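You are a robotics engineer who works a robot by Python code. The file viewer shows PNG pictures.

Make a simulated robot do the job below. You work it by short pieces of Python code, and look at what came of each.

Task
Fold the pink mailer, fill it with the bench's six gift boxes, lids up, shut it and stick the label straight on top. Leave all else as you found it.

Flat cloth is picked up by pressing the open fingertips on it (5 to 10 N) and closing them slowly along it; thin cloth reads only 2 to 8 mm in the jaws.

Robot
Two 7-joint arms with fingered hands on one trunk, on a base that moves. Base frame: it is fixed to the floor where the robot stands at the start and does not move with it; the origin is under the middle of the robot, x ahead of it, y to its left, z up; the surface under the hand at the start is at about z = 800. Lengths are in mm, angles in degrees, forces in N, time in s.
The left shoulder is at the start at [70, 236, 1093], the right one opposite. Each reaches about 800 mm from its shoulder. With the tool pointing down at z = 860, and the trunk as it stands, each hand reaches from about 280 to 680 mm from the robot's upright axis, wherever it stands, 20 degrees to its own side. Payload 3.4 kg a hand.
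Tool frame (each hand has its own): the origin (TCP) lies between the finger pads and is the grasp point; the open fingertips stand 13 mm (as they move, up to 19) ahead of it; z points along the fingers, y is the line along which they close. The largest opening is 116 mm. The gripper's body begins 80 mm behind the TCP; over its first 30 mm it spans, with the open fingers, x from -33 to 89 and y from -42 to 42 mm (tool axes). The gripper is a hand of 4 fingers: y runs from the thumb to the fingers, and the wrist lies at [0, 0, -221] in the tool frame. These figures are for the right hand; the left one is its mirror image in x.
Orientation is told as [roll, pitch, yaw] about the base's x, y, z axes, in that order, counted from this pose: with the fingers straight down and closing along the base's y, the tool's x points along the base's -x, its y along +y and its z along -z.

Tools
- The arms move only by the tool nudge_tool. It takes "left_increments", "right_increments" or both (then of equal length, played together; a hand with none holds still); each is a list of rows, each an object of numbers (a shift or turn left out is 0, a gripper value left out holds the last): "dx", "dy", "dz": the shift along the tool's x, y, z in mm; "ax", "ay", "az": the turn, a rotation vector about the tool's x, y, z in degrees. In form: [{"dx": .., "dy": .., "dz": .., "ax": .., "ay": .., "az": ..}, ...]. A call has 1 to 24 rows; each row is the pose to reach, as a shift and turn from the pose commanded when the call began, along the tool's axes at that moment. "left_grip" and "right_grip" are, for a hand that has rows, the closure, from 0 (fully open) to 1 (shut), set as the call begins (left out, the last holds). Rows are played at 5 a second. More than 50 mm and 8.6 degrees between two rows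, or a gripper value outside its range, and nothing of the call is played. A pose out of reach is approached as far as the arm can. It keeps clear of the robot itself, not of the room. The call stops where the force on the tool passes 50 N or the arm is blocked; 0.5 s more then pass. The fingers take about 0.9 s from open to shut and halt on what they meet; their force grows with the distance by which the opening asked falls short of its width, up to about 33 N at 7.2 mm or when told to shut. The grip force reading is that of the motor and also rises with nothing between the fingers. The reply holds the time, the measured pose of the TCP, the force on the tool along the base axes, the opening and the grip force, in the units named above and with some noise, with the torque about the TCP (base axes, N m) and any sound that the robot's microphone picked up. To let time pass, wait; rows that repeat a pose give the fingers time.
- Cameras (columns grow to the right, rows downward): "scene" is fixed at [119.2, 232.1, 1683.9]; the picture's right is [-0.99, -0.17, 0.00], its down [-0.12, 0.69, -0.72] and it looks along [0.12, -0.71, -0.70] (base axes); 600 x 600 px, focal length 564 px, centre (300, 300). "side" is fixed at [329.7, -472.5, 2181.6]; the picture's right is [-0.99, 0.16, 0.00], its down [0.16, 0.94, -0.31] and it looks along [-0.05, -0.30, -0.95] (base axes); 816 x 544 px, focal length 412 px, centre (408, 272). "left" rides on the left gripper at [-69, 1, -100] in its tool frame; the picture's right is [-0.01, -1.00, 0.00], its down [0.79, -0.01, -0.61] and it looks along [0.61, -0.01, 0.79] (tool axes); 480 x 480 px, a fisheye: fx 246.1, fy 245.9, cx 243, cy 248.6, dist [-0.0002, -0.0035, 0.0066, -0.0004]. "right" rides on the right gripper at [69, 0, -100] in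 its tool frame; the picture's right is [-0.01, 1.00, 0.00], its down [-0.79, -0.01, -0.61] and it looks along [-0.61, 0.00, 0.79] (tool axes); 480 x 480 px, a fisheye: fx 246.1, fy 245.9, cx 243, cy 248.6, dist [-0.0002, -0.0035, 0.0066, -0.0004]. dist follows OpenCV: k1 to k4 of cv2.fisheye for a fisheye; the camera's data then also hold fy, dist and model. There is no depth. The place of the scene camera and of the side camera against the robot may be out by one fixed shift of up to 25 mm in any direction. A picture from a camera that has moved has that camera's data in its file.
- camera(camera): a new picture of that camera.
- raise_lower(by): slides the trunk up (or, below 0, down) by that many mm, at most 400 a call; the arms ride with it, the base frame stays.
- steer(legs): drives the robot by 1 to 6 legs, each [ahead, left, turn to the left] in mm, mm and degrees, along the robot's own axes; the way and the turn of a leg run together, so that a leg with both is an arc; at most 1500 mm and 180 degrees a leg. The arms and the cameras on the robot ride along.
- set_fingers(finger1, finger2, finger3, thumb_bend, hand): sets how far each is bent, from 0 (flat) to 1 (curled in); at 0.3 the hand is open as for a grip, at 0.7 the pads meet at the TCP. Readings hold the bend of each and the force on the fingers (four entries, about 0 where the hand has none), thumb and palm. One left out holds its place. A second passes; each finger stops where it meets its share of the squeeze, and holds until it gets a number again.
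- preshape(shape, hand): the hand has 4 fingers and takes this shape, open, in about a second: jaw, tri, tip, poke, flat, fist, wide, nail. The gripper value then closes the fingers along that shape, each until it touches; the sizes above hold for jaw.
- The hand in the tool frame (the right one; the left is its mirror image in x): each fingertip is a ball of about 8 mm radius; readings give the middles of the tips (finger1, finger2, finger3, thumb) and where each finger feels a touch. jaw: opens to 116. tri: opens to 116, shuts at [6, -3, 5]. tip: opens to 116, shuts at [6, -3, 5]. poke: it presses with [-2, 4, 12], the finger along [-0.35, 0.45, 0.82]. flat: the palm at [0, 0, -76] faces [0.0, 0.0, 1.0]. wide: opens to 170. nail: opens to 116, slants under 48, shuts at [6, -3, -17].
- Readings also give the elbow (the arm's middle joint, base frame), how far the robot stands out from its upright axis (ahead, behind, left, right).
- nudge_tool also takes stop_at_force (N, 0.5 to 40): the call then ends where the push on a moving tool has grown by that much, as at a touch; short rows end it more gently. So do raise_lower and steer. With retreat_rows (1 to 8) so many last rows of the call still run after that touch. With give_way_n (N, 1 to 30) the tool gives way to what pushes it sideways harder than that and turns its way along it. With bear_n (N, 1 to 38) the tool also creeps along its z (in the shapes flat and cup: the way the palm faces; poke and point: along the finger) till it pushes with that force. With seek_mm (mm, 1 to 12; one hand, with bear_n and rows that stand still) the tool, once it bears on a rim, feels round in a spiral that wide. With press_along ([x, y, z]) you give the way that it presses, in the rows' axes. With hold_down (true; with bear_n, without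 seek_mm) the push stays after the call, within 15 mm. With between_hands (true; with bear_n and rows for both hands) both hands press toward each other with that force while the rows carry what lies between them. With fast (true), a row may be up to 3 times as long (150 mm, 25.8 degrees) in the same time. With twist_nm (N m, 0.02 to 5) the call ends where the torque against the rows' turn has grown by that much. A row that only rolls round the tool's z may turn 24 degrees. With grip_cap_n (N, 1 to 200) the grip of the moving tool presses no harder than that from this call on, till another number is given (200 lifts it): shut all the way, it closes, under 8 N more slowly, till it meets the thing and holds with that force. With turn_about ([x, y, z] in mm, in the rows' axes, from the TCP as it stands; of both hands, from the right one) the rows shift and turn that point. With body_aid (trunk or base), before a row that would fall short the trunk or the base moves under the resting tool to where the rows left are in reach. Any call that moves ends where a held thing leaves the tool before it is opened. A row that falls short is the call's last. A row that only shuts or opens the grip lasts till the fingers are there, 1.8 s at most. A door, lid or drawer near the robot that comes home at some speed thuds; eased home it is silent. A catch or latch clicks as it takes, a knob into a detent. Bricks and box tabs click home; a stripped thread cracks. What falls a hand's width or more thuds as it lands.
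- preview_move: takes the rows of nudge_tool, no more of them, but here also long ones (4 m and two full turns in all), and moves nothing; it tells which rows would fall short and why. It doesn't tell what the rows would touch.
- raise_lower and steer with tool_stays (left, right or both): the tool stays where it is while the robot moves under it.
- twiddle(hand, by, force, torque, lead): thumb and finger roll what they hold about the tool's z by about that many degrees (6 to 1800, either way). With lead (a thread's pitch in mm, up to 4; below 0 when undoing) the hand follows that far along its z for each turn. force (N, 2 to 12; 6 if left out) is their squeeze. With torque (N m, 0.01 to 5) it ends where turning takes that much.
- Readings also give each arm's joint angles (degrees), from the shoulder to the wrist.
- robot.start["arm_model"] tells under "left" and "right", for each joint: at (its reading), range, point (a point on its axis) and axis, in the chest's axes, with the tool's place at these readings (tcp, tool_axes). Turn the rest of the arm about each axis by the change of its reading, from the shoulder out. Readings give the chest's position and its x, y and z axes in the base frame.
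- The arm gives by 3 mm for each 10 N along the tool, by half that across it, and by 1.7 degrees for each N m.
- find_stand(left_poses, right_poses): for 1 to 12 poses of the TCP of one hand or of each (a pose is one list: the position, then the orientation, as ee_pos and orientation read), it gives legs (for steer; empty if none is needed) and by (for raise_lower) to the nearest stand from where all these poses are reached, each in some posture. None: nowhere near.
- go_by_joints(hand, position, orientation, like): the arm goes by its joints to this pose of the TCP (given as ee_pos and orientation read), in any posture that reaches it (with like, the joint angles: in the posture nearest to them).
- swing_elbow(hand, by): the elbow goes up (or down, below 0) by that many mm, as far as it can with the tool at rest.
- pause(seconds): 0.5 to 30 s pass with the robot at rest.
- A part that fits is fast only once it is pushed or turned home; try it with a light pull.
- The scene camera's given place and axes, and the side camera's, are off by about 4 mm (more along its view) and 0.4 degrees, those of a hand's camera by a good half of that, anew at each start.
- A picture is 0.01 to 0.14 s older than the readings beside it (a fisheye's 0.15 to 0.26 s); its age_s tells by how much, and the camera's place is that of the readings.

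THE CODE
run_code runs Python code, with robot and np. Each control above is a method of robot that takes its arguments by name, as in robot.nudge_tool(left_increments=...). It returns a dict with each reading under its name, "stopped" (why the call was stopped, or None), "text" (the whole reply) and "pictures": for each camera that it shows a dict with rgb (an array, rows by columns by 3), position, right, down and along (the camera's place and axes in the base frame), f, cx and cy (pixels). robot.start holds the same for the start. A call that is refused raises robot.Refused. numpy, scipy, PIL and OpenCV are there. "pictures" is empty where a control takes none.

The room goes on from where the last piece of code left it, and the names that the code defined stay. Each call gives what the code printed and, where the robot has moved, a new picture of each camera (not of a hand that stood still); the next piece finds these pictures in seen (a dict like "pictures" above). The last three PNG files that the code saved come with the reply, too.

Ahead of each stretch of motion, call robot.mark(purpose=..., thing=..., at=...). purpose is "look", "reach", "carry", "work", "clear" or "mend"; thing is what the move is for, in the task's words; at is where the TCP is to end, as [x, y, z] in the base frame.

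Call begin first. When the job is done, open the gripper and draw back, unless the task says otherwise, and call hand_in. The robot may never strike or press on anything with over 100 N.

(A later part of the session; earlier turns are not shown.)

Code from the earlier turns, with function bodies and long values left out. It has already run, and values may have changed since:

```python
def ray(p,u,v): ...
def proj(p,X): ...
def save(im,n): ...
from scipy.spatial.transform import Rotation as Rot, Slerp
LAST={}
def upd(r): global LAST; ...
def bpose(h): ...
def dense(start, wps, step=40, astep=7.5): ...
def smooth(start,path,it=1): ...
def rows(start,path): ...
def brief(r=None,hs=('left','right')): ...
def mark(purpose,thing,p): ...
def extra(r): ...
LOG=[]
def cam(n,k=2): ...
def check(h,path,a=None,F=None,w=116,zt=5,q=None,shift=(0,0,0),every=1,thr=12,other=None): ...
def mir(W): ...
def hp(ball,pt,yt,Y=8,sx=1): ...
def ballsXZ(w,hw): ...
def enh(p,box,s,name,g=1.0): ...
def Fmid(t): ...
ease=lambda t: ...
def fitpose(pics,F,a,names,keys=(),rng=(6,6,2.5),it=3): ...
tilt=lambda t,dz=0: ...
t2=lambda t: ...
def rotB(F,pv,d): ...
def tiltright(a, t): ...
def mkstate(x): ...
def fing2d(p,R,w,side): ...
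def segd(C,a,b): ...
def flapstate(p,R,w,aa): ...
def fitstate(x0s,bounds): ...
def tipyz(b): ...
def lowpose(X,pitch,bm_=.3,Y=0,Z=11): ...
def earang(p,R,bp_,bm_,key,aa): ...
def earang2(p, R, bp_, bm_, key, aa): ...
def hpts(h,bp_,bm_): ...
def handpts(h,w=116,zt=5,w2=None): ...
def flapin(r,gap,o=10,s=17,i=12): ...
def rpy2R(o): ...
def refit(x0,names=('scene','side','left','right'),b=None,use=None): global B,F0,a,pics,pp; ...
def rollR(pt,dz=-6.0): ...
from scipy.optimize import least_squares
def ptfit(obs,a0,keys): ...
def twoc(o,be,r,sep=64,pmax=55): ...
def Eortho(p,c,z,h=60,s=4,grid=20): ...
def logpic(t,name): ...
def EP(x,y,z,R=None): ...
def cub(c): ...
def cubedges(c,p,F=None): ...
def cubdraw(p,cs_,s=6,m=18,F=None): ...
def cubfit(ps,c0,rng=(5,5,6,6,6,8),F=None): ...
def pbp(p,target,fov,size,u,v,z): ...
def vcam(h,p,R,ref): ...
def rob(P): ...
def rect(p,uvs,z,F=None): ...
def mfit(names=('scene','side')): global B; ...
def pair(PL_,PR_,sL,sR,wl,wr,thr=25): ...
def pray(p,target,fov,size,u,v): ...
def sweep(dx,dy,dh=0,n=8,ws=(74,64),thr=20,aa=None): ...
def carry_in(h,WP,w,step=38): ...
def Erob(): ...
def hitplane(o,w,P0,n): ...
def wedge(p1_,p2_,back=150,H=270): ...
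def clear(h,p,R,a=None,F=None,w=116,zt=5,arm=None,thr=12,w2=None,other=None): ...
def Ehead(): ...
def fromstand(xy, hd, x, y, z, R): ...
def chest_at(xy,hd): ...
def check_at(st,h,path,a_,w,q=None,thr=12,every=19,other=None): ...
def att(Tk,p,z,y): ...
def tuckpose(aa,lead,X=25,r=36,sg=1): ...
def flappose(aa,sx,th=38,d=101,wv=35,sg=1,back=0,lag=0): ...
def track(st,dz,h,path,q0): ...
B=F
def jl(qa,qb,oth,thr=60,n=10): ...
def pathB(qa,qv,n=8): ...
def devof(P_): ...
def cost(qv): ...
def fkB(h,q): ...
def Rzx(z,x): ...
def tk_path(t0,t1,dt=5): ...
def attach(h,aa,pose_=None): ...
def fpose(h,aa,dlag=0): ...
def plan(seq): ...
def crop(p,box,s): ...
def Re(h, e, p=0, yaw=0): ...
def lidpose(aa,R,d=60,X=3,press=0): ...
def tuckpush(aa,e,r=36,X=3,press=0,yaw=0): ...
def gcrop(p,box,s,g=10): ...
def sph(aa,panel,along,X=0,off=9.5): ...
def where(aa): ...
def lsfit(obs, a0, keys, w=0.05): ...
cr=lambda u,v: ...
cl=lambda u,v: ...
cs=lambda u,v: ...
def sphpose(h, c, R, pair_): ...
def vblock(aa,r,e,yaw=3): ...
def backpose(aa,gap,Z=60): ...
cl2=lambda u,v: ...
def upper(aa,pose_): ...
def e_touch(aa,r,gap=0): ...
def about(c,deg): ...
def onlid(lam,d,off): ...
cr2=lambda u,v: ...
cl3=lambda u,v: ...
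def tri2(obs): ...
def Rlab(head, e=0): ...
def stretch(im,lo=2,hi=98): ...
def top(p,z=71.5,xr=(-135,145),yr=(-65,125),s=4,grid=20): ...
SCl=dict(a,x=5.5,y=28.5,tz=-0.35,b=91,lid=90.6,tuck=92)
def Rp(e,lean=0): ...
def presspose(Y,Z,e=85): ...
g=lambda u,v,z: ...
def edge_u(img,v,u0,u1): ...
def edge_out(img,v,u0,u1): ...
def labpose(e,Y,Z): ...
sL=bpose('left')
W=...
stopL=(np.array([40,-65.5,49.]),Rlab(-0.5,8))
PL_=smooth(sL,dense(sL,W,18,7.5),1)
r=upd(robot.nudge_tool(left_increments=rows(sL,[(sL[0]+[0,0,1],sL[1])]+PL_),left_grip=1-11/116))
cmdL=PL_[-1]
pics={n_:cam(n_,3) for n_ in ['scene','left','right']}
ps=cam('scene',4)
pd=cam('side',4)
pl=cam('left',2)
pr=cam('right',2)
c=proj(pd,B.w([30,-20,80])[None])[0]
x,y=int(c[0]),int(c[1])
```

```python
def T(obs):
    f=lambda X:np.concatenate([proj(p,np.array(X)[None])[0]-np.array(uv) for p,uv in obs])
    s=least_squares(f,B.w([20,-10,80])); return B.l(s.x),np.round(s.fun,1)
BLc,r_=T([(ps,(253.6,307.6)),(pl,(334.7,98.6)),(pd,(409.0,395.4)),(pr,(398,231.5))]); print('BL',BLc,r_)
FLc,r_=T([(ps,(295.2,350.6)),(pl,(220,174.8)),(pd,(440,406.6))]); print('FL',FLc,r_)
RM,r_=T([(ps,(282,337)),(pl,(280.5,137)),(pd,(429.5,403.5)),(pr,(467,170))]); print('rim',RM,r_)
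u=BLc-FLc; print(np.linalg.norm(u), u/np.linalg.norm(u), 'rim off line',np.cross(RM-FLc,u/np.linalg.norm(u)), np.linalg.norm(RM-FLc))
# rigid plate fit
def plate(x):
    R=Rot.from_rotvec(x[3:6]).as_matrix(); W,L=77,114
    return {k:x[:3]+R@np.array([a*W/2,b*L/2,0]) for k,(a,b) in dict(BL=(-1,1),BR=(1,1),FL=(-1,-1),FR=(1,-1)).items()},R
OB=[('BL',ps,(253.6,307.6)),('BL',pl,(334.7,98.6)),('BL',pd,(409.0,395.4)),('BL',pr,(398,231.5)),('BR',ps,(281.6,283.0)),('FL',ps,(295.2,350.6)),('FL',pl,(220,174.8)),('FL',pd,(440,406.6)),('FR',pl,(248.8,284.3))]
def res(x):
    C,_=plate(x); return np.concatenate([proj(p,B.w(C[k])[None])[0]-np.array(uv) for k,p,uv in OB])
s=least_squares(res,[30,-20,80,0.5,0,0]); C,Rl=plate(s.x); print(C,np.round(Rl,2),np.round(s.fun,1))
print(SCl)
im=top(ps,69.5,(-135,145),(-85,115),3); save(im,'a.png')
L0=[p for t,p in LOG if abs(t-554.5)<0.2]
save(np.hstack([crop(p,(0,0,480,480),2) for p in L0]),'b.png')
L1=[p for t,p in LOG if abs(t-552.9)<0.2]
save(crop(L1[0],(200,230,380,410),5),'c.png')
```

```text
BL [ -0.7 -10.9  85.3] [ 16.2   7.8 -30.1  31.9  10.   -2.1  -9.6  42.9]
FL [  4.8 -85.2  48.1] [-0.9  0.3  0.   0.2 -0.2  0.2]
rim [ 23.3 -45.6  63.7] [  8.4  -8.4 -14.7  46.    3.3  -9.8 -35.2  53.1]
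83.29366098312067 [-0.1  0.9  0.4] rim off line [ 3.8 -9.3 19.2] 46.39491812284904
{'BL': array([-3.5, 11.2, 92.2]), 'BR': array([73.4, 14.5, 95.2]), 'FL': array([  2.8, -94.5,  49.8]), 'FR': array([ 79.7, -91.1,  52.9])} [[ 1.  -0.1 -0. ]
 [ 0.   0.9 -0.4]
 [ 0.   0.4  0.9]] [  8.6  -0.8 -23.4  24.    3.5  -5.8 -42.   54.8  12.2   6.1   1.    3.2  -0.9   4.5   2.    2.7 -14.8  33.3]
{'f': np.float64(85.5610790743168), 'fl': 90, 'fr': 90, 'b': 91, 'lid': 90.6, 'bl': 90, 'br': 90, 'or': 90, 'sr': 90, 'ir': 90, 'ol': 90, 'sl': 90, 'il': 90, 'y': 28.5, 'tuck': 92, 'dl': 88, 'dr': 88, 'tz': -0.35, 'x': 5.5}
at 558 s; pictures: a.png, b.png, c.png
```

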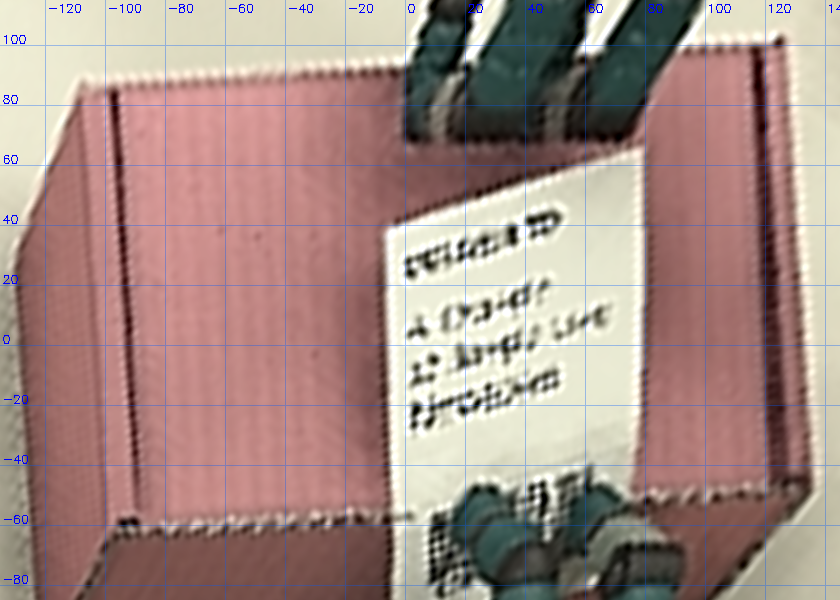

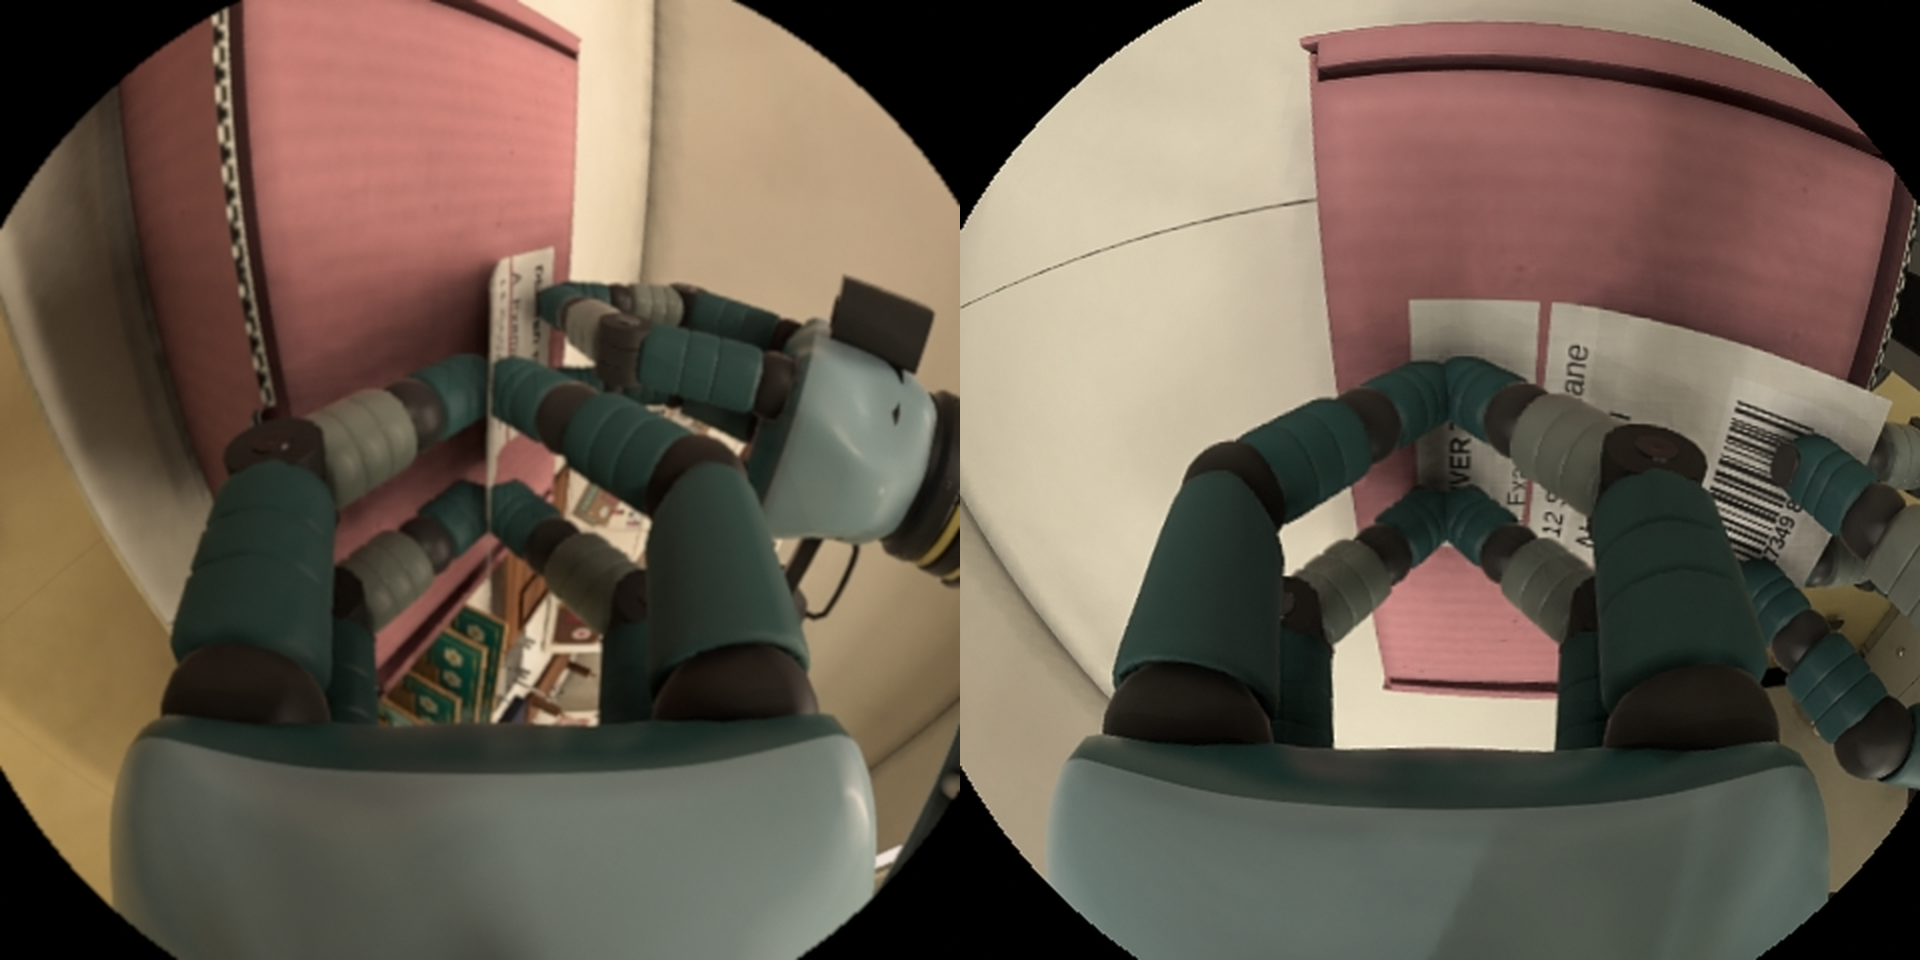

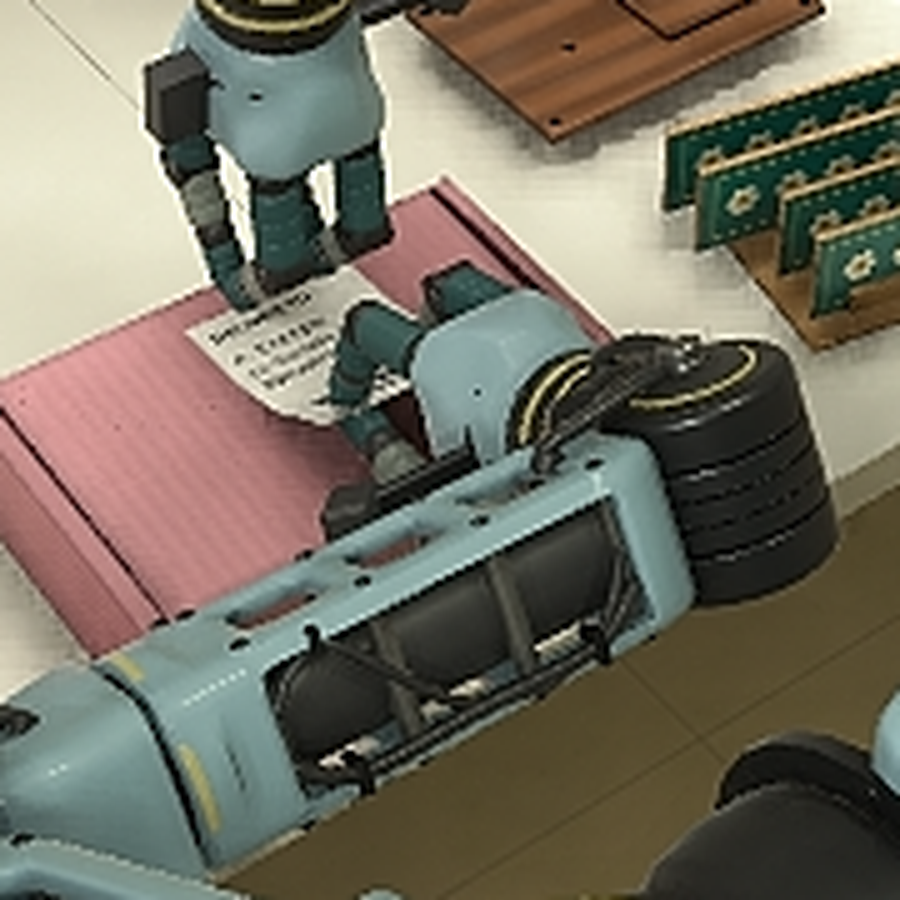

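```python
BLc,r_=T([(ps,(253.6,307.6)),(pl,(334.7,98.6)),(pd,(409.0,395.4))]); print('BL',BLc,r_)
BRc,r_=T([(ps,(281.6,283.0)),(pr,(398,231.5))]); print('BR',BRc,r_)
RM,r_=T([(ps,(282,337)),(pl,(280.5,137)),(pd,(429.5,403.5))]); print('rim',RM,r_)
print('FL',FLc)
print('width',np.linalg.norm(BRc-BLc),(BRc-BLc))
for a,b in((FLc,RM),(RM,BLc)):
    u=b-a; print(np.linalg.norm(u),u/np.linalg.norm(u))
# FR: on the ray, 77 from FL
o=B.l(np.array(pl['position'])); d=B.R.T@ray(pl,248.8,284.3); d/=np.linalg.norm(d)
for t in np.arange(100,170,4): 
    P=o+d*t
    if abs(np.linalg.norm(P-FLc)-77)<5: print(t,P,np.linalg.norm(P-FLc))
# box corners
for nm,ob in dict(BLtop=[(pd,(373,404.3)),(ps,(198,312))],FLtop=[(pd,(415,432)),(ps,(240.7,357.5))],BRtop=[(pd,(412.7,338.2)),(ps,(290,265.3)),(pr,(176,15))]).items():
    print(nm,*T(ob))
p,R=bpose('left')
for t in LAST['left_fingertips']: print('tip',p+R@np.array(t))
for t in LAST['left_touch']:
    if t: print('touch',p+R@np.array(t))
```

```text
BL [-23.5   8.  106.2] [ 0.4 -0.8 -0.2 -0.3  0.5  0.4]
BR [ 49.7  19.1 120.5] [ 0.9  0.1 -0.1  0.1]
rim [ -4.4 -56.7  69.4] [-0.3 -0.8 -0.1 -0.1  1.2  0.2]
FL [  4.8 -85.2  48.1]
width 75.43920596052749 [73.2 11.1 14.3]
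36.75574566218552 [-0.3  0.8  0.6]
76.87549864165902 [-0.2  0.8  0.5]
144 [ 77.  -68.2  58.1] 74.79289894815878
148 [ 79.8 -65.4  57.9] 78.2025372253537
152 [ 82.7 -62.7  57.7] 81.66575735212507
BLtop [-106.1   83.6   77.1] [-0.2  0.1  0.1 -0. ]
FLtop [-97.3 -62.7  76.6] [-0.3  0.2  0.2 -0. ]
BRtop [124.1  99.2  72.7] [ 0.1  0.4  0.5  0.1 -0.1  0.1]
tip [ 21.6 -65.5  35.8]
tip [ 59.6 -65.4  41.7]
tip [ 59.6 -58.9  72. ]
tip [ 21.6 -59.   71.8]
touch [ 18.3 -56.2  33.8]
touch [ 59.  -55.7  67.6]
touch [ 21.4 -54.2  68.4]
at 558 s; pictures: none, as the robot has not moved
```

```python
g=globals()
names=[k for k in g if not k.startswith('_')]
print(names[-70:])
for k,v in list(g.items()):
    if isinstance(v,list) and len(v)>0 and isinstance(v[0],tuple) and len(v[0])>=2 and isinstance(v[0][0],np.ndarray) and v[0][0].shape==(3,) and len(v)<30:
        last=v[-1][0]
        if np.linalg.norm(last-np.array([40,-65.5,49]))<8:
            print(k); 
            for q in v: print('   ',np.round(q[0],1), None if q[1] is None else np.round(q[1][:,2],2))
for k,v in list(g.items()):
    if isinstance(v,dict) and 'text' in v and 't' in v and v['t']>550: print('=====',k,v['t']); print(v['text'])
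```

```text
['PRm', 'Am', 'ln', 'yw', 'Z', 'er', 'rad', 'brentq', 'cl2', 'upper', 'e_touch', 'lid', 'S3', 'K', 'S4', 'es', 'tt', 'rr', 'c0', 'S5', 'about', 'S6', 'Hy', 'Hz', 'cR0', 'onlid', 'eR', 'cr2', 'cl3', 'dR', 'dL', 'tri2', 'src', 'Hm', 'Rlab', 'LBh', 'LBf', 'uL', 'preLb', 'gLb', 'SC_', 'qq', 'LAB0', 'LC', 'stretch', 'top', 'SCl', 'HD', 'XL', 'YF', 'labpose', 'hov', 'tch', 'fin', 'presspose', 'hovR', 'tack', 'BLp', 'edge_u', 'u0', 'u1', 'FR', 'edge_out', 'stopL', 'BLc', 'FLc', 'RM', 'plate', 'BRc', 'ob']
W
    [ 18.3 -24.6 108.5] [ 0.   0.8 -0.5]
    [ 18.  -43.6 117.6] [ 0.   0.8 -0.5]
    [ 24. -68. 108.] [ 0.   0.9 -0.5]
    [ 34. -80.  78.] [ 0.   1.  -0.3]
    [ 40. -73.  52.] [ 0.   1.  -0.2]
    [ 40.  -65.5  49. ] [ 0.   1.  -0.1]
PL_
    [ 18.4 -19.5 104.6] [ 0.   0.8 -0.5]
    [ 18.3 -25.7 108.7] [ 0.   0.8 -0.5]
    [ 18.2 -34.1 113. ] [ 0.   0.8 -0.5]
    [ 18.8 -44.3 115.2] [ 0.   0.8 -0.5]
    [ 21.  -55.8 112.8] [ 0.   0.9 -0.5]
    [ 24.5 -66.5 105.4] [ 0.   0.9 -0.5]
    [ 29. -74.  93.] [ 0.   0.9 -0.4]
    [ 33.5 -77.6  78.5] [ 0.   1.  -0.3]
    [ 37.  -76.5  65. ] [ 0.   1.  -0.2]
    [ 39.2 -72.9  54.9] [ 0.   1.  -0.2]
    [ 40.  -69.2  50.5] [ 0.   1.  -0.1]
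    [ 40.  -65.5  49. ] [ 0.   1.  -0.1]
===== LAST 558.4
t: 558.4
left_ee_pos: [221.0, -495.3, 853.1]
left_orientation: [-83.0, 0.0, 45.1]
left_force: [-2.6, 5.8, 15.5]
left_torque: [-0.19, -0.25, 0.09]
left_gripper_width: 16.4
left_finger_force: 5.3
left_shape: jaw
left_bend: [0.64, 0.68, 0.61, 0.63]
left_finger forces: [0.2, 0.0, 5.9, 0.0, 10.4, 0.0]
left_fingertips: [[-19.0, 16.9, 4.1], [19.0, 11.0, 3.7], [19.0, -19.8, 6.4], [-19.0, -19.6, 6.2]]
left_touch: [[-22.3, 17.8, 13.6], -, [18.4, -15.8, 10.1], [-19.2, -16.8, 11.4]]
left_joint angles: [51.5, 10.4, -111.2, 98.9, -33.4, -100.0, -71.5]
left_elbow: [296.9, -170.5, 988.4]
right_ee_pos: [336.3, -580.3, 884.7]
right_orientation: [-5.2, 0.0, 44.8]
right_force: [-0.6, -1.9, 6.3]
right_torque: [-0.07, 0.05, 0.04]
right_gripper_width: 0.1
right_finger_force: 25.0
right_shape: jaw
right_bend: [0.71, 0.71, 0.72, 0.72]
right_finger forces: [0.0, 0.0, 0.0, 0.0, 0.0, 0.0]
right_fingertips: [[19.5, 5.7, 4.5], [-18.7, 4.7, 3.8], [-18.9, -3.9, 4.1], [17.6, -4.1, 2.9]]
right_joint angles: [79.7, -3.9, -81.6, 39.9, 72.9, -84.3, -136.3]
right_elbow: [18.3, -529.2, 1122.6]
left joints allow a turn about the tool's z of: [140.0, -270.0]
trunk travel left (down, up): [-673.0, 267.0]
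robot x, y, heading: [-85.7, -156.6, -44.9]
stands out: [641.0, 263.0, 320.0, 292.0]
chest position: [-86.0, -158.5, 1166.3]
chest axes: [[0.7082, -0.706, 0.0008], [0.706, 0.7082, -0.0004], [-0.0003, 0.0009, 1.0]]
===== r 558.4
t: 558.4
left_ee_pos: [221.0, -495.3, 853.1]
left_orientation: [-83.0, 0.0, 45.1]
left_force: [-2.6, 5.8, 15.5]
left_torque: [-0.19, -0.25, 0.09]
left_gripper_width: 16.4
left_finger_force: 5.3
left_shape: jaw
left_bend: [0.64, 0.68, 0.61, 0.63]
left_finger forces: [0.2, 0.0, 5.9, 0.0, 10.4, 0.0]
left_fingertips: [[-19.0, 16.9, 4.1], [19.0, 11.0, 3.7], [19.0, -19.8, 6.4], [-19.0, -19.6, 6.2]]
left_touch: [[-22.3, 17.8, 13.6], -, [18.4, -15.8, 10.1], [-19.2, -16.8, 11.4]]
left_joint angles: [51.5, 10.4, -111.2, 98.9, -33.4, -100.0, -71.5]
left_elbow: [296.9, -170.5, 988.4]
right_ee_pos: [336.3, -580.3, 884.7]
right_orientation: [-5.2, 0.0, 44.8]
right_force: [-0.6, -1.9, 6.3]
right_torque: [-0.07, 0.05, 0.04]
right_gripper_width: 0.1
right_finger_force: 25.0
right_shape: jaw
right_bend: [0.71, 0.71, 0.72, 0.72]
right_finger forces: [0.0, 0.0, 0.0, 0.0, 0.0, 0.0]
right_fingertips: [[19.5, 5.7, 4.5], [-18.7, 4.7, 3.8], [-18.9, -3.9, 4.1], [17.6, -4.1, 2.9]]
right_joint angles: [79.7, -3.9, -81.6, 39.9, 72.9, -84.3, -136.3]
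right_elbow: [18.3, -529.2, 1122.6]
left joints allow a turn about the tool's z of: [140.0, -270.0]
trunk travel left (down, up): [-673.0, 267.0]
robot x, y, heading: [-85.7, -156.6, -44.9]
stands out: [641.0, 263.0, 320.0, 292.0]
chest position: [-86.0, -158.5, 1166.3]
chest axes: [[0.7082, -0.706, 0.0008], [0.706, 0.7082, -0.0004], [-0.0003, 0.0009, 1.0]]
at 558 s; pictures: none, as the robot has not moved
```

```python
print(cmdL[0],np.round(cmdL[1],3))
print([ (j['range']) for j in robot.start['arm_model']['left']['joints']] if 'joints' in robot.start['arm_model']['left'] else robot.start['arm_model']['left'])
PL_=[(np.array(p,float),Rlab(h,e)) for p,h,e in [((40.2,-67.8,54),-0.5,8),((40.2,-68.2,58),-0.5,8),((40.2,-68.8,61.5),1,7.5),((40.1,-69.6,64.5),4,7),((40,-70.6,67),8,6),((39.9,-71.6,69),12,5),((39.8,-72.4,70.5),15,4)]]
pv=robot.preview_move(left_increments=rows(cmdL,PL_)); print(pv['text'])
```

```text
[ 40.  -65.5  49. ] [[ 1.  -0.   0. ]
 [-0.  -0.1  1. ]
 [-0.  -1.  -0.1]]
{'at': [90.35, 9.25, -75.81, 79.41, -92.37, 103.99, -20.03], 'range': [[-66.0, 170.0], [-23.0, 147.0], [-147.0, 147.0], [2.0, 144.0], [-164.0, 164.0], [-115.0, 115.0], [-172.0, 172.0]], 'point': [[68.0, 171.4, -0.1], [68.0, 238.3, -0.3], [149.0, 251.5, 0.3], [342.4, 254.9, 8.9], [401.7, 176.0, 31.6], [470.3, -11.9, 82.3], [470.4, -12.1, 27.3]], 'axis': [[0.0, -1.0, 0.002], [-0.0079, 0.002, 1.0], [-0.987, -0.1607, -0.0075], [0.0471, -0.2439, -0.9687], [-0.3325, 0.9106, -0.2454], [0.9392, 0.3434, 0.0018], [-0.0029, 0.0029, 1.0]], 'slides': [False, False, False, False, False, False, False], 'tcp': [470.9, -12.6, -139.1], 'tool_axes': [[-1.0, -0.0009, -0.0029], [-0.0009, 1.0, -0.0029], [0.0029, -0.0029, -1.0]]}
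every row is in reach
left fingertips at the last pose, as now bent (base frame): [[232.0, -478.0, 854.0], [212.0, -510.0, 859.0], [216.0, -513.0, 890.0], [235.0, -480.0, 890.0]]
at 558 s; pictures: scene, side
```

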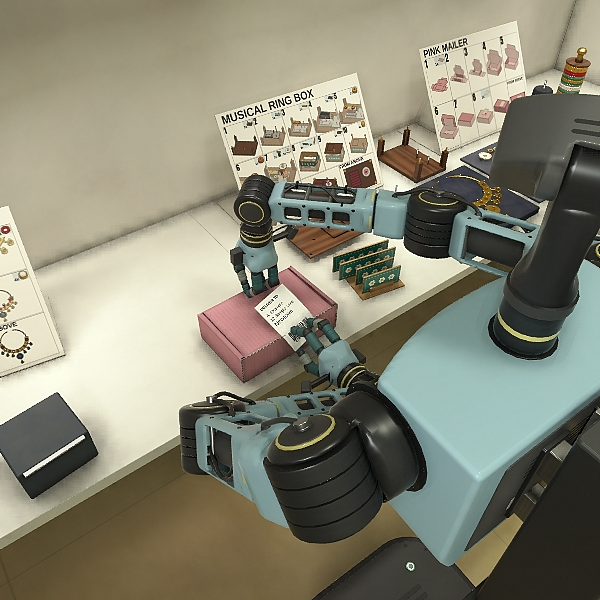

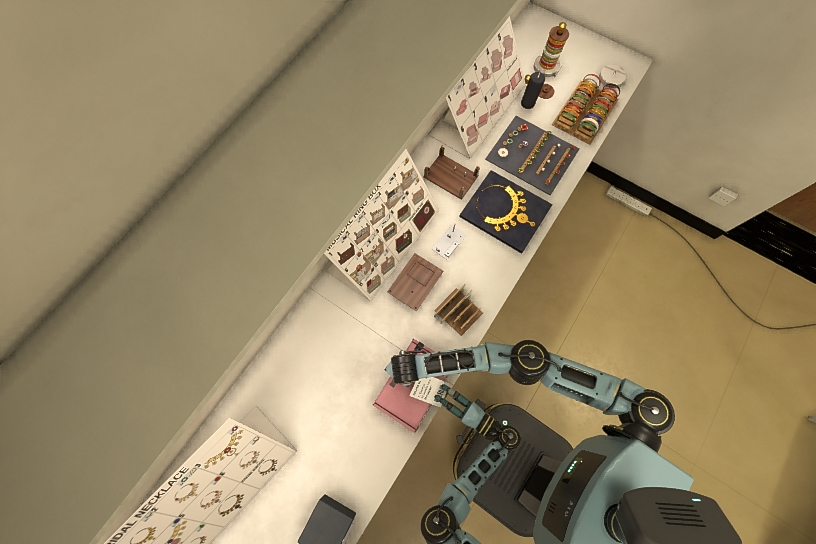

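```python
check('left',PL_[-1:],None,w=11,thr=-100)
mark('mend','label',PL_[-1][0])
r=upd(robot.nudge_tool(left_increments=rows(cmdL,PL_))); extra(r); brief(); cmdL=PL_[-1]
print(LAST['left_fingertips'])
ps=cam('scene',4); pd=cam('side',4); pl=cam('left',2); pr=cam('right',2)
save(gcrop(ps,(200,230,380,410),5),'a.png')
save(crop(pl,(0,0,480,480),2),'b.png')
save(crop(pr,(0,0,480,480),2),'c.png')
```

```text
0 [ 40. -72.  70.] [47, 0, -106, 88, -33, -113, -74]  {}
  >> left_touch: [-, [21.0, 15.0, 7.9], -, -]
  >> stopped in row 7 (left hand): the held thing left the tool; the commanded pose is now the measured one
STOPPED: stopped in row 7 (left hand): the held thing left the tool; the commanded pose is now the measured one
left p [ 38.8 -72.5  71. ] z [-0.26, 0.96, -0.06] x [0.97, 0.26, -0.0] F [ 0.8 -1.9  0.9] w 12.9 gf 0.1 ff [0.1, 1.7, 0.0, 0.1, 0.2, 0.0] q [44, 1, -103, 88, -39, -112, -76]
right p [21.8 75.6 85. ] z [0.0, 0.08, -1.0] x [1.0, -0.01, 0.0] F [ 0.3 -0.1  2. ] w 0.1 gf 25.2 ff [0.1, 0.0, 0.0, 0.0, 0.0, 0.0] q [80, -4, -82, 41, 73, -85, -136]
[[-18.8, 13.5, 4.4], [19.3, 15.2, 5.3], [19.1, -13.2, 3.8], [-19.1, -14.8, 3.5]]
at 561 s; pictures: scene, left, side, a.png, b.png, c.png
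```

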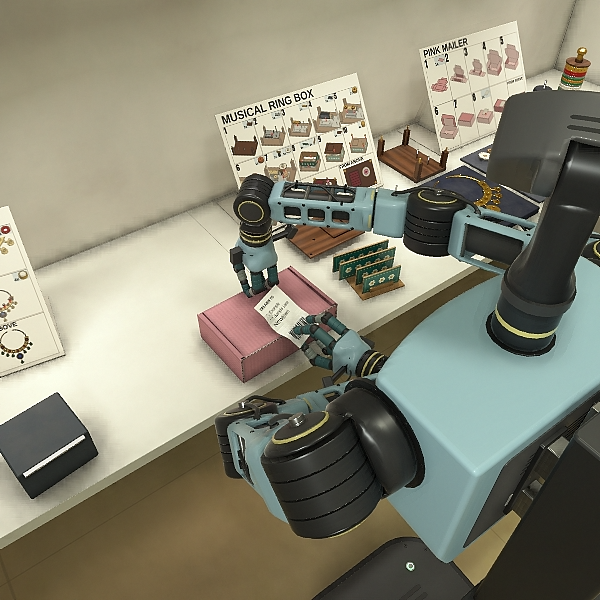

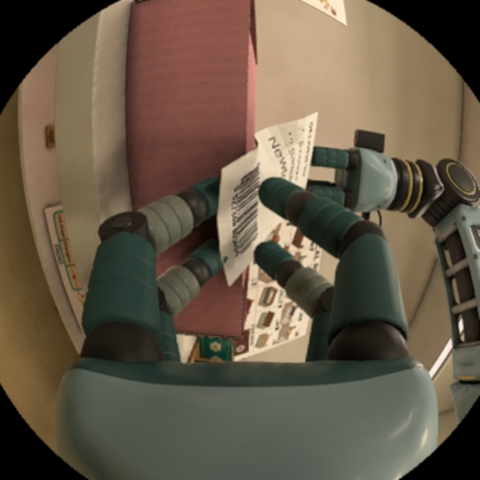

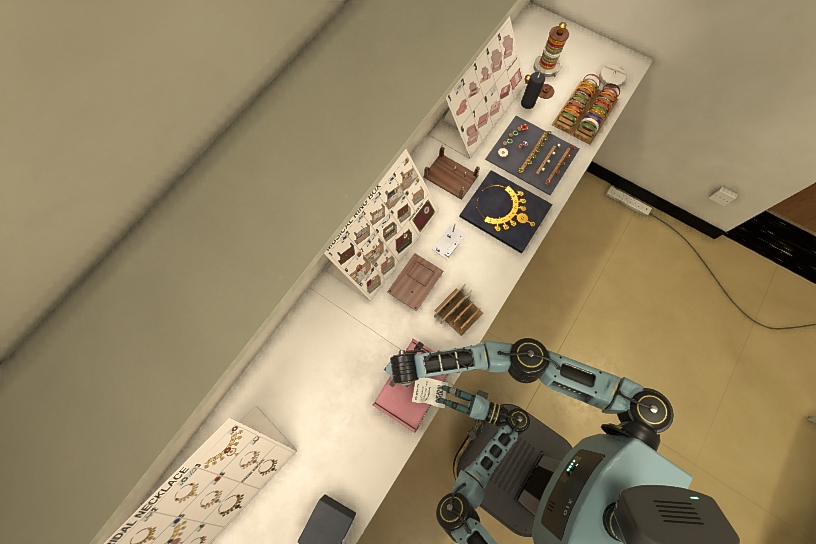

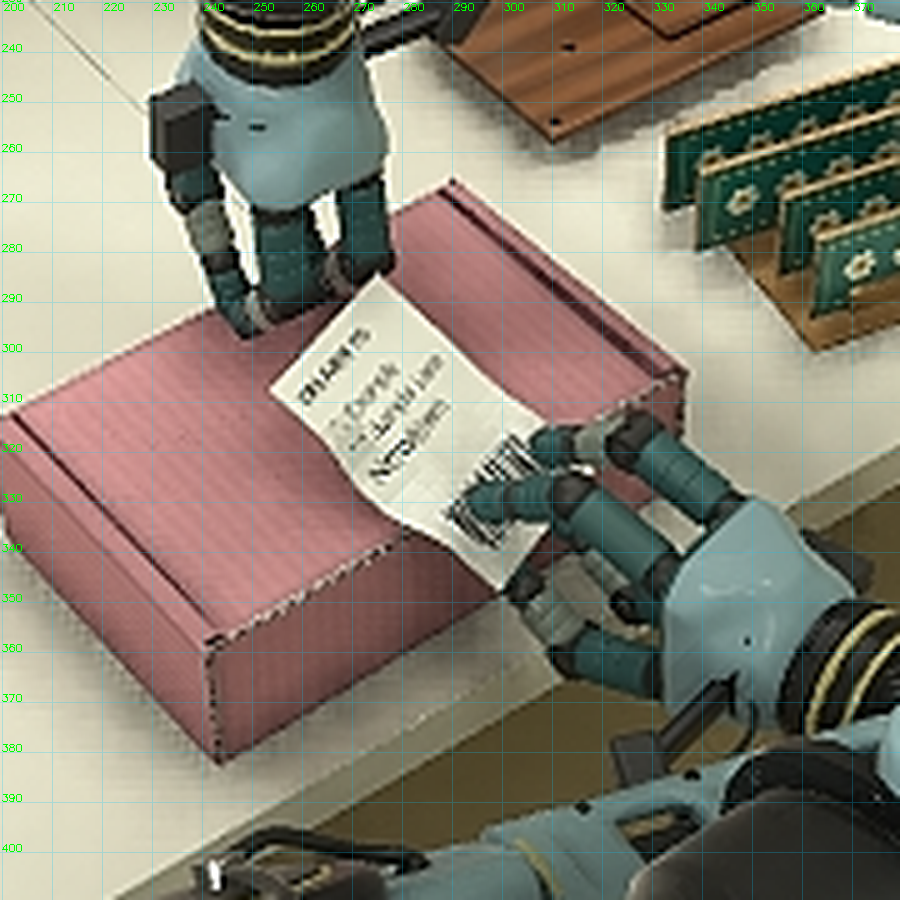

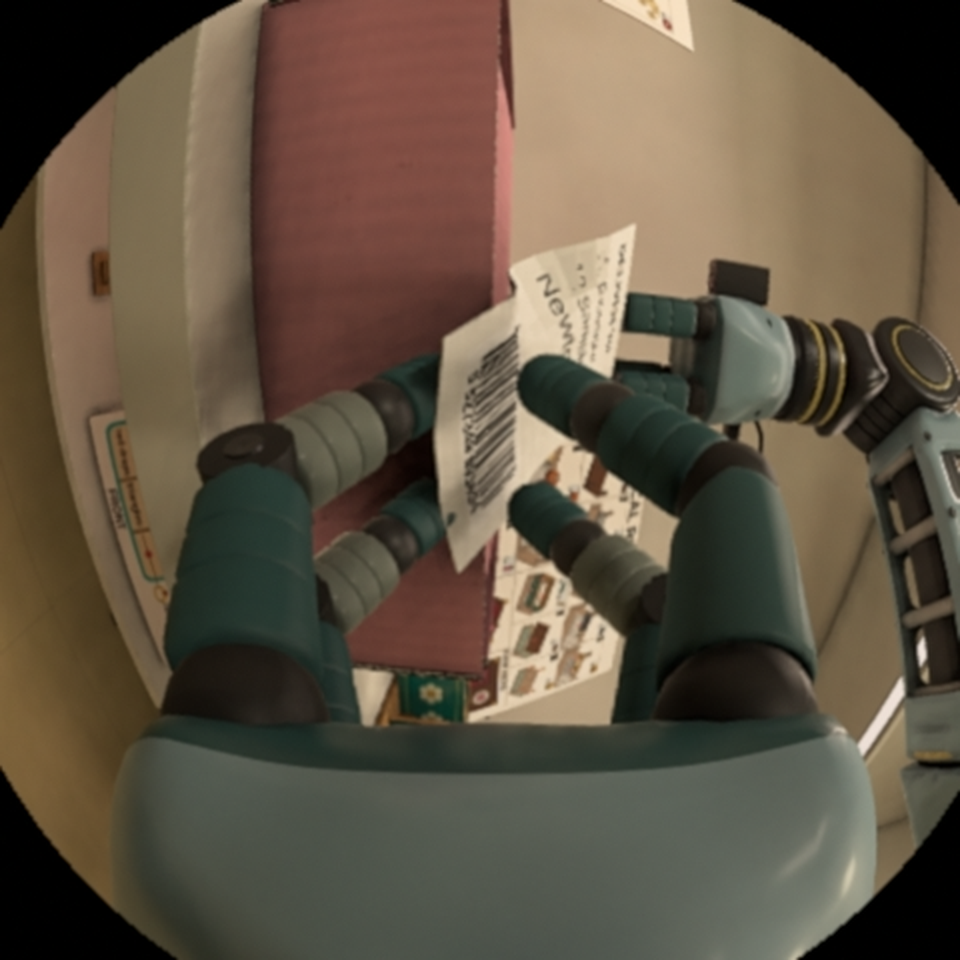

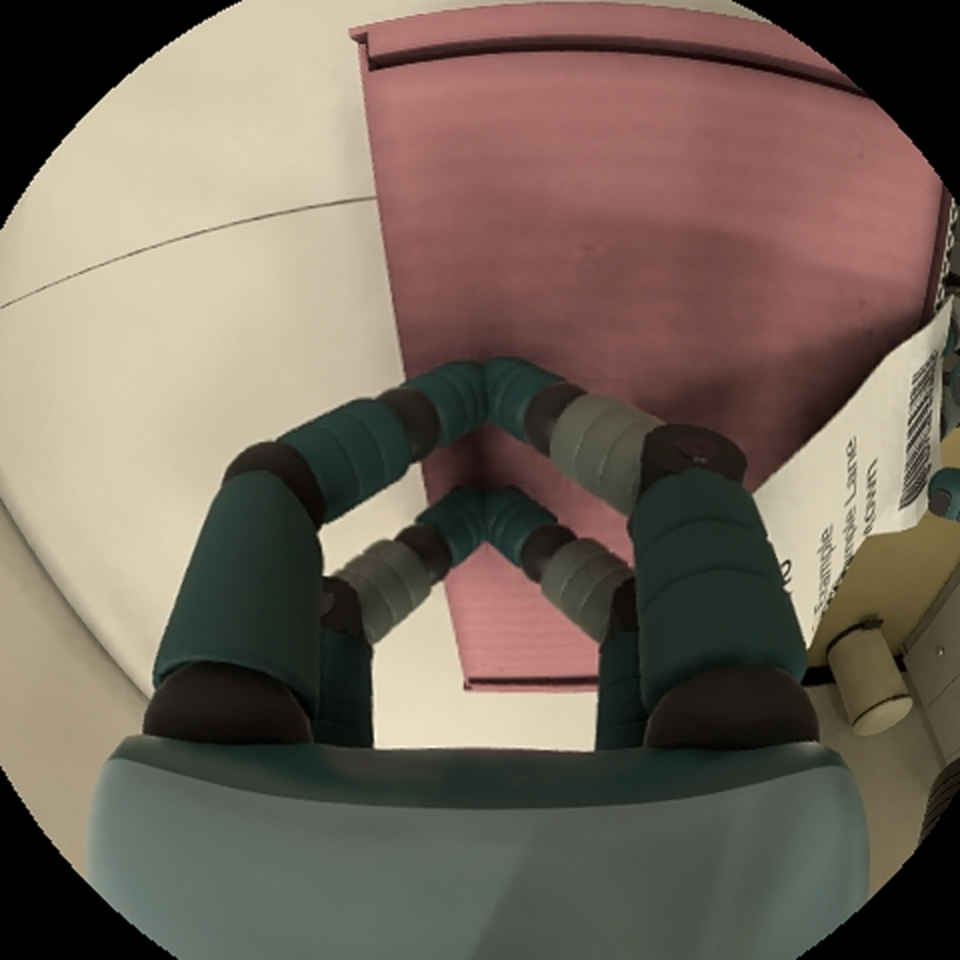

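```python
ps=cam('scene',8); pd=cam('side',8); pl=cam('left',6); pr=cam('right',6)
save(gcrop(pl,(200,100,330,300),6),'a.png')
save(np.hstack([gcrop(ps,(240,270,330,360),10),gcrop(pd,(395,360,465,430),900/70)[:900,:900]]),'b.png')
save(gcrop(pr,(360,130,480,340),5.5),'c.png')
```

```text
at 561 s; pictures: a.png, b.png, c.png
```

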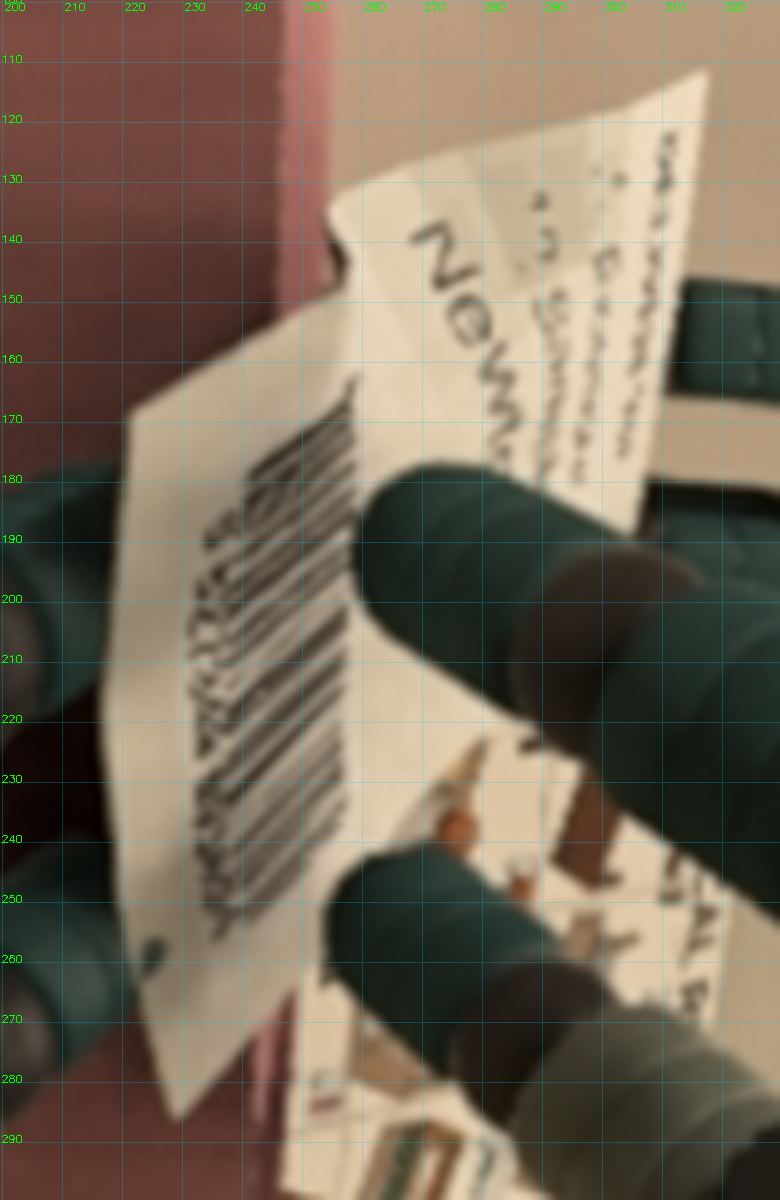

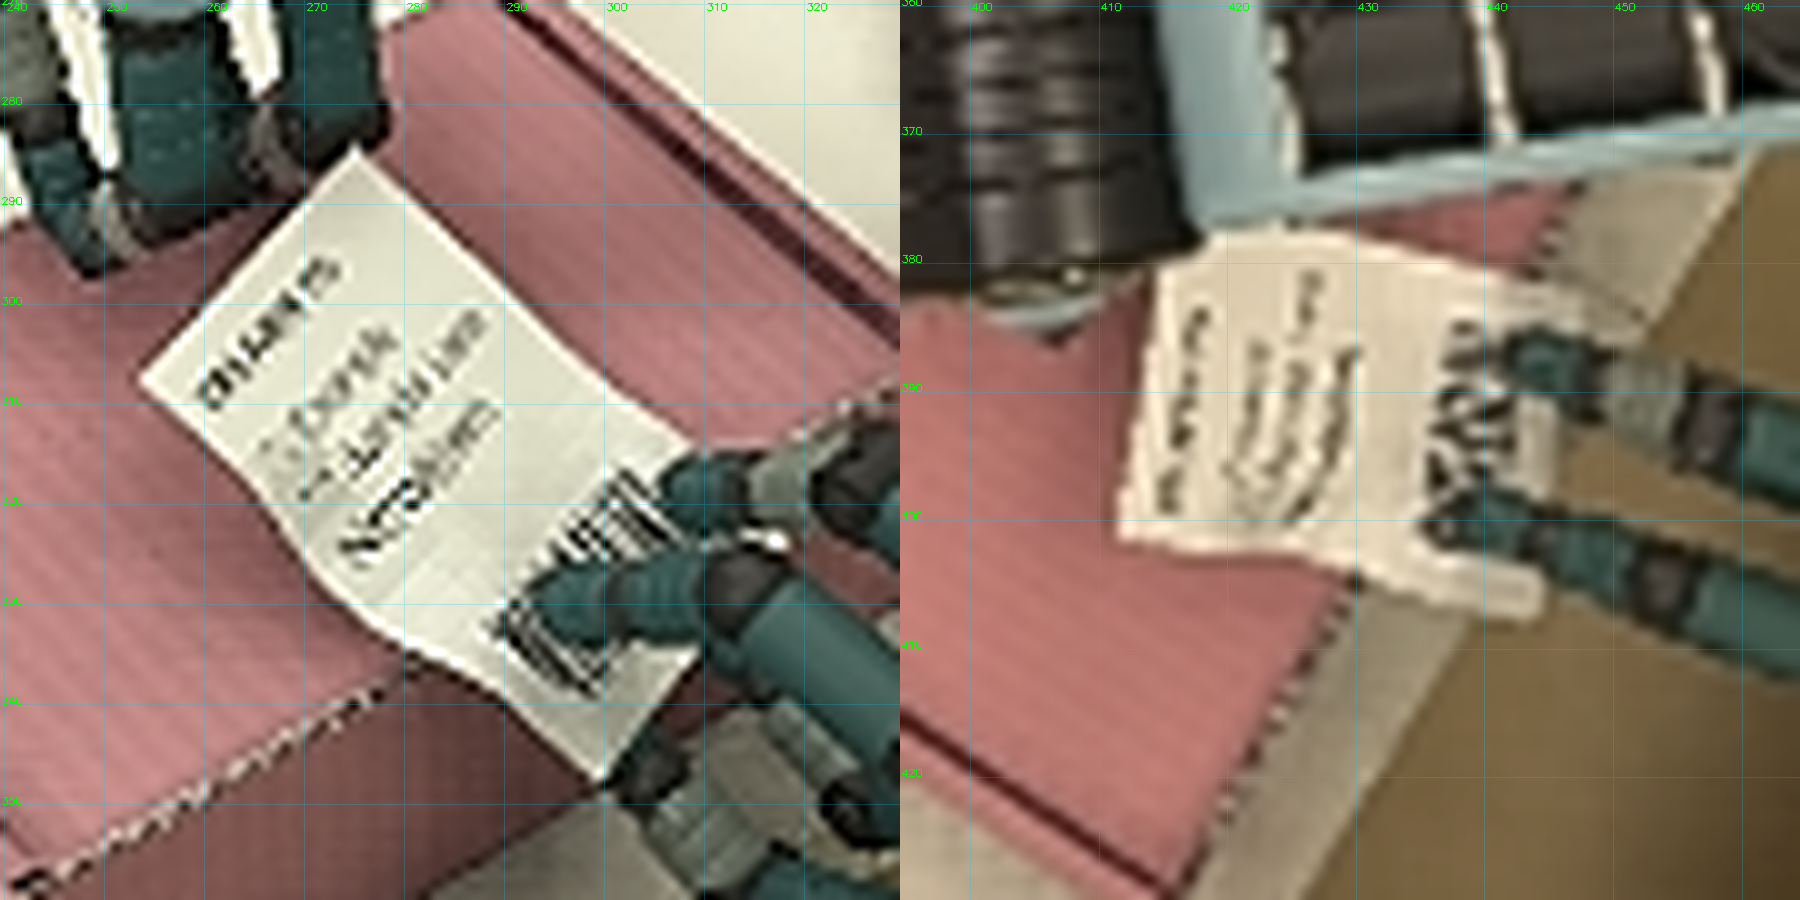

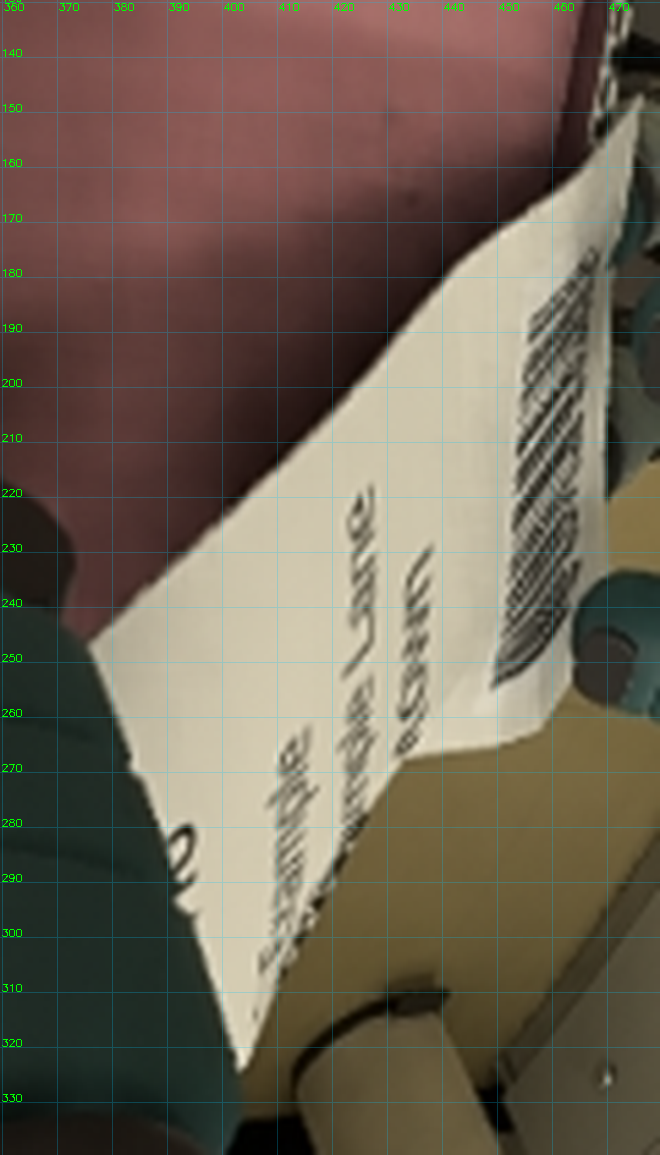

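```python
BLc,r_=T([(ps,(253.4,307.5)),(pl,(317.3,111)),(pd,(411.3,401.3))]); print('BL',BLc,r_)
BRc,r_=T([(ps,(275,284)),(pr,(375.5,247))]); print('BR',BRc,r_)
FLc,r_=T([(ps,(299.7,347.8)),(pl,(221,168.3)),(pd,(444.3,407.3))]); print('FL',FLc,r_)
FRc,r_=T([(pl,(229,286.5)),(pr,(476,147)),(ps,(318,323.8))]); print('FR',FRc,r_)
print(np.linalg.norm(BLc-BRc),np.linalg.norm(FLc-FRc),np.linalg.norm(BLc-FLc),np.linalg.norm(BRc-FRc))
def curve3(pA,ptsA,pB,ptsB):
    ptsB=np.array(ptsB,float); t=np.r_[0,np.cumsum(np.linalg.norm(np.diff(ptsB,axis=0),axis=1))]; tt=np.linspace(0,t[-1],150)
    QB=np.c_[np.interp(tt,t,ptsB[:,0]),np.interp(tt,t,ptsB[:,1])]
    oA=np.array(pA['position']); oB=np.array(pB['position']); out=[]
    DB=np.array([ray(pB,*q) for q in QB]); DB/=np.linalg.norm(DB,axis=1)[:,None]
    for a in ptsA:
        dA=ray(pA,*a); dA=dA/np.linalg.norm(dA); n=np.cross(dA,DB); nn=np.linalg.norm(n,axis=1); dist=np.abs(n@(oB-oA))/nn; i=dist.argmin()
        s_=np.dot(np.cross(oB-oA,DB[i]),n[i])/nn[i]**2; out.append((B.l(oA+dA*s_),dist[i]))
    return out
print('left edge')
for P,d in curve3(pl,[(221,168.3),(235,159.5),(250,151),(256,147),(254.5,134),(267,127),(280,123.5),(302,118),(317.3,111)],ps,[(299.7,347.8),(290,339.5),(281,335),(276,331.5),(270,325.5),(264,318),(253.4,307.5)]): print(P,round(d,1))
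print('right edge')
for P,d in curve3(pr,[(476,147),(466,160),(455,167),(444,175),(430,193),(420,205),(400,223),(375.5,247)],ps,[(318,323.8),(309,314.3),(303,310),(297,305.3),(290,298),(283,291),(275,284)]): print(P,round(d,1))
p,R=bpose('left')
for t in LAST['left_fingertips']: print('tip',p+R@np.array(t))
p,R=bpose('right'); nm,pts,rad=handpts('right',0,5)
W_=p+pts@R.T
d=np.linalg.norm(W_-BRc,axis=1)-rad; i=d.argmin(); print(nm[i],W_[i],rad[i],d[i])
```

```text
BL [-32.9  -4.6 118.3] [-0.4  0.6  0.1  0.2 -0.1 -0.2]
BR [ 40.2  24.7 117.9] [ 1.9  0.3 -0.3  0.2]
FL [  7.7 -96.   63.5] [-0.8  0.6  0.1  0.3 -0.6  0.9]
FR [ 77.5 -63.8  62.8] [-0.4 -0.5  0.5 -0.1  0.5 -0.9]
78.75597247133491 76.83911010583266 114.08204869227674 110.69339803448176
left edge
[  9.4 -71.5  59.6] 0.0
[  5.2 -69.   65.9] 0.0
[  0.9 -72.7  73. ] 0.1
[ -1.1 -73.1  75.7] 0.1
[ -9.2 -43.9  74.1] 0.3
[-13.1 -49.4  80.9] 0.8
[-16.5 -40.9  88.5] 0.0
[-15.8 -75.6  95.6] 0.0
[-26.6 -39.3 110.5] 0.0
right edge
[ 77.2 -64.6  61.6] 1.2
[ 69.3 -46.1  74.1] 0.0
[ 64.7 -34.7  78.7] 0.0
[ 60.2 -24.8  82.9] 0.2
[ 53.5 -10.3  93.6] 0.0
[ 50.   -1.6 100.1] 0.2
[ 45.1  11.4 108.3] 0.2
[ 39.1  23.5 116.1] 0.1
tip [ 19.8 -74.   57.2]
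tip [ 56.3 -63.4  55.5]
tip [ 56.1 -63.1  83.9]
tip [ 19.2 -73.2  85.5]
knuck [ 40.5  35.8 117.7] 11.0 0.17436228248893393
at 561 s; pictures: none, as the robot has not moved
```

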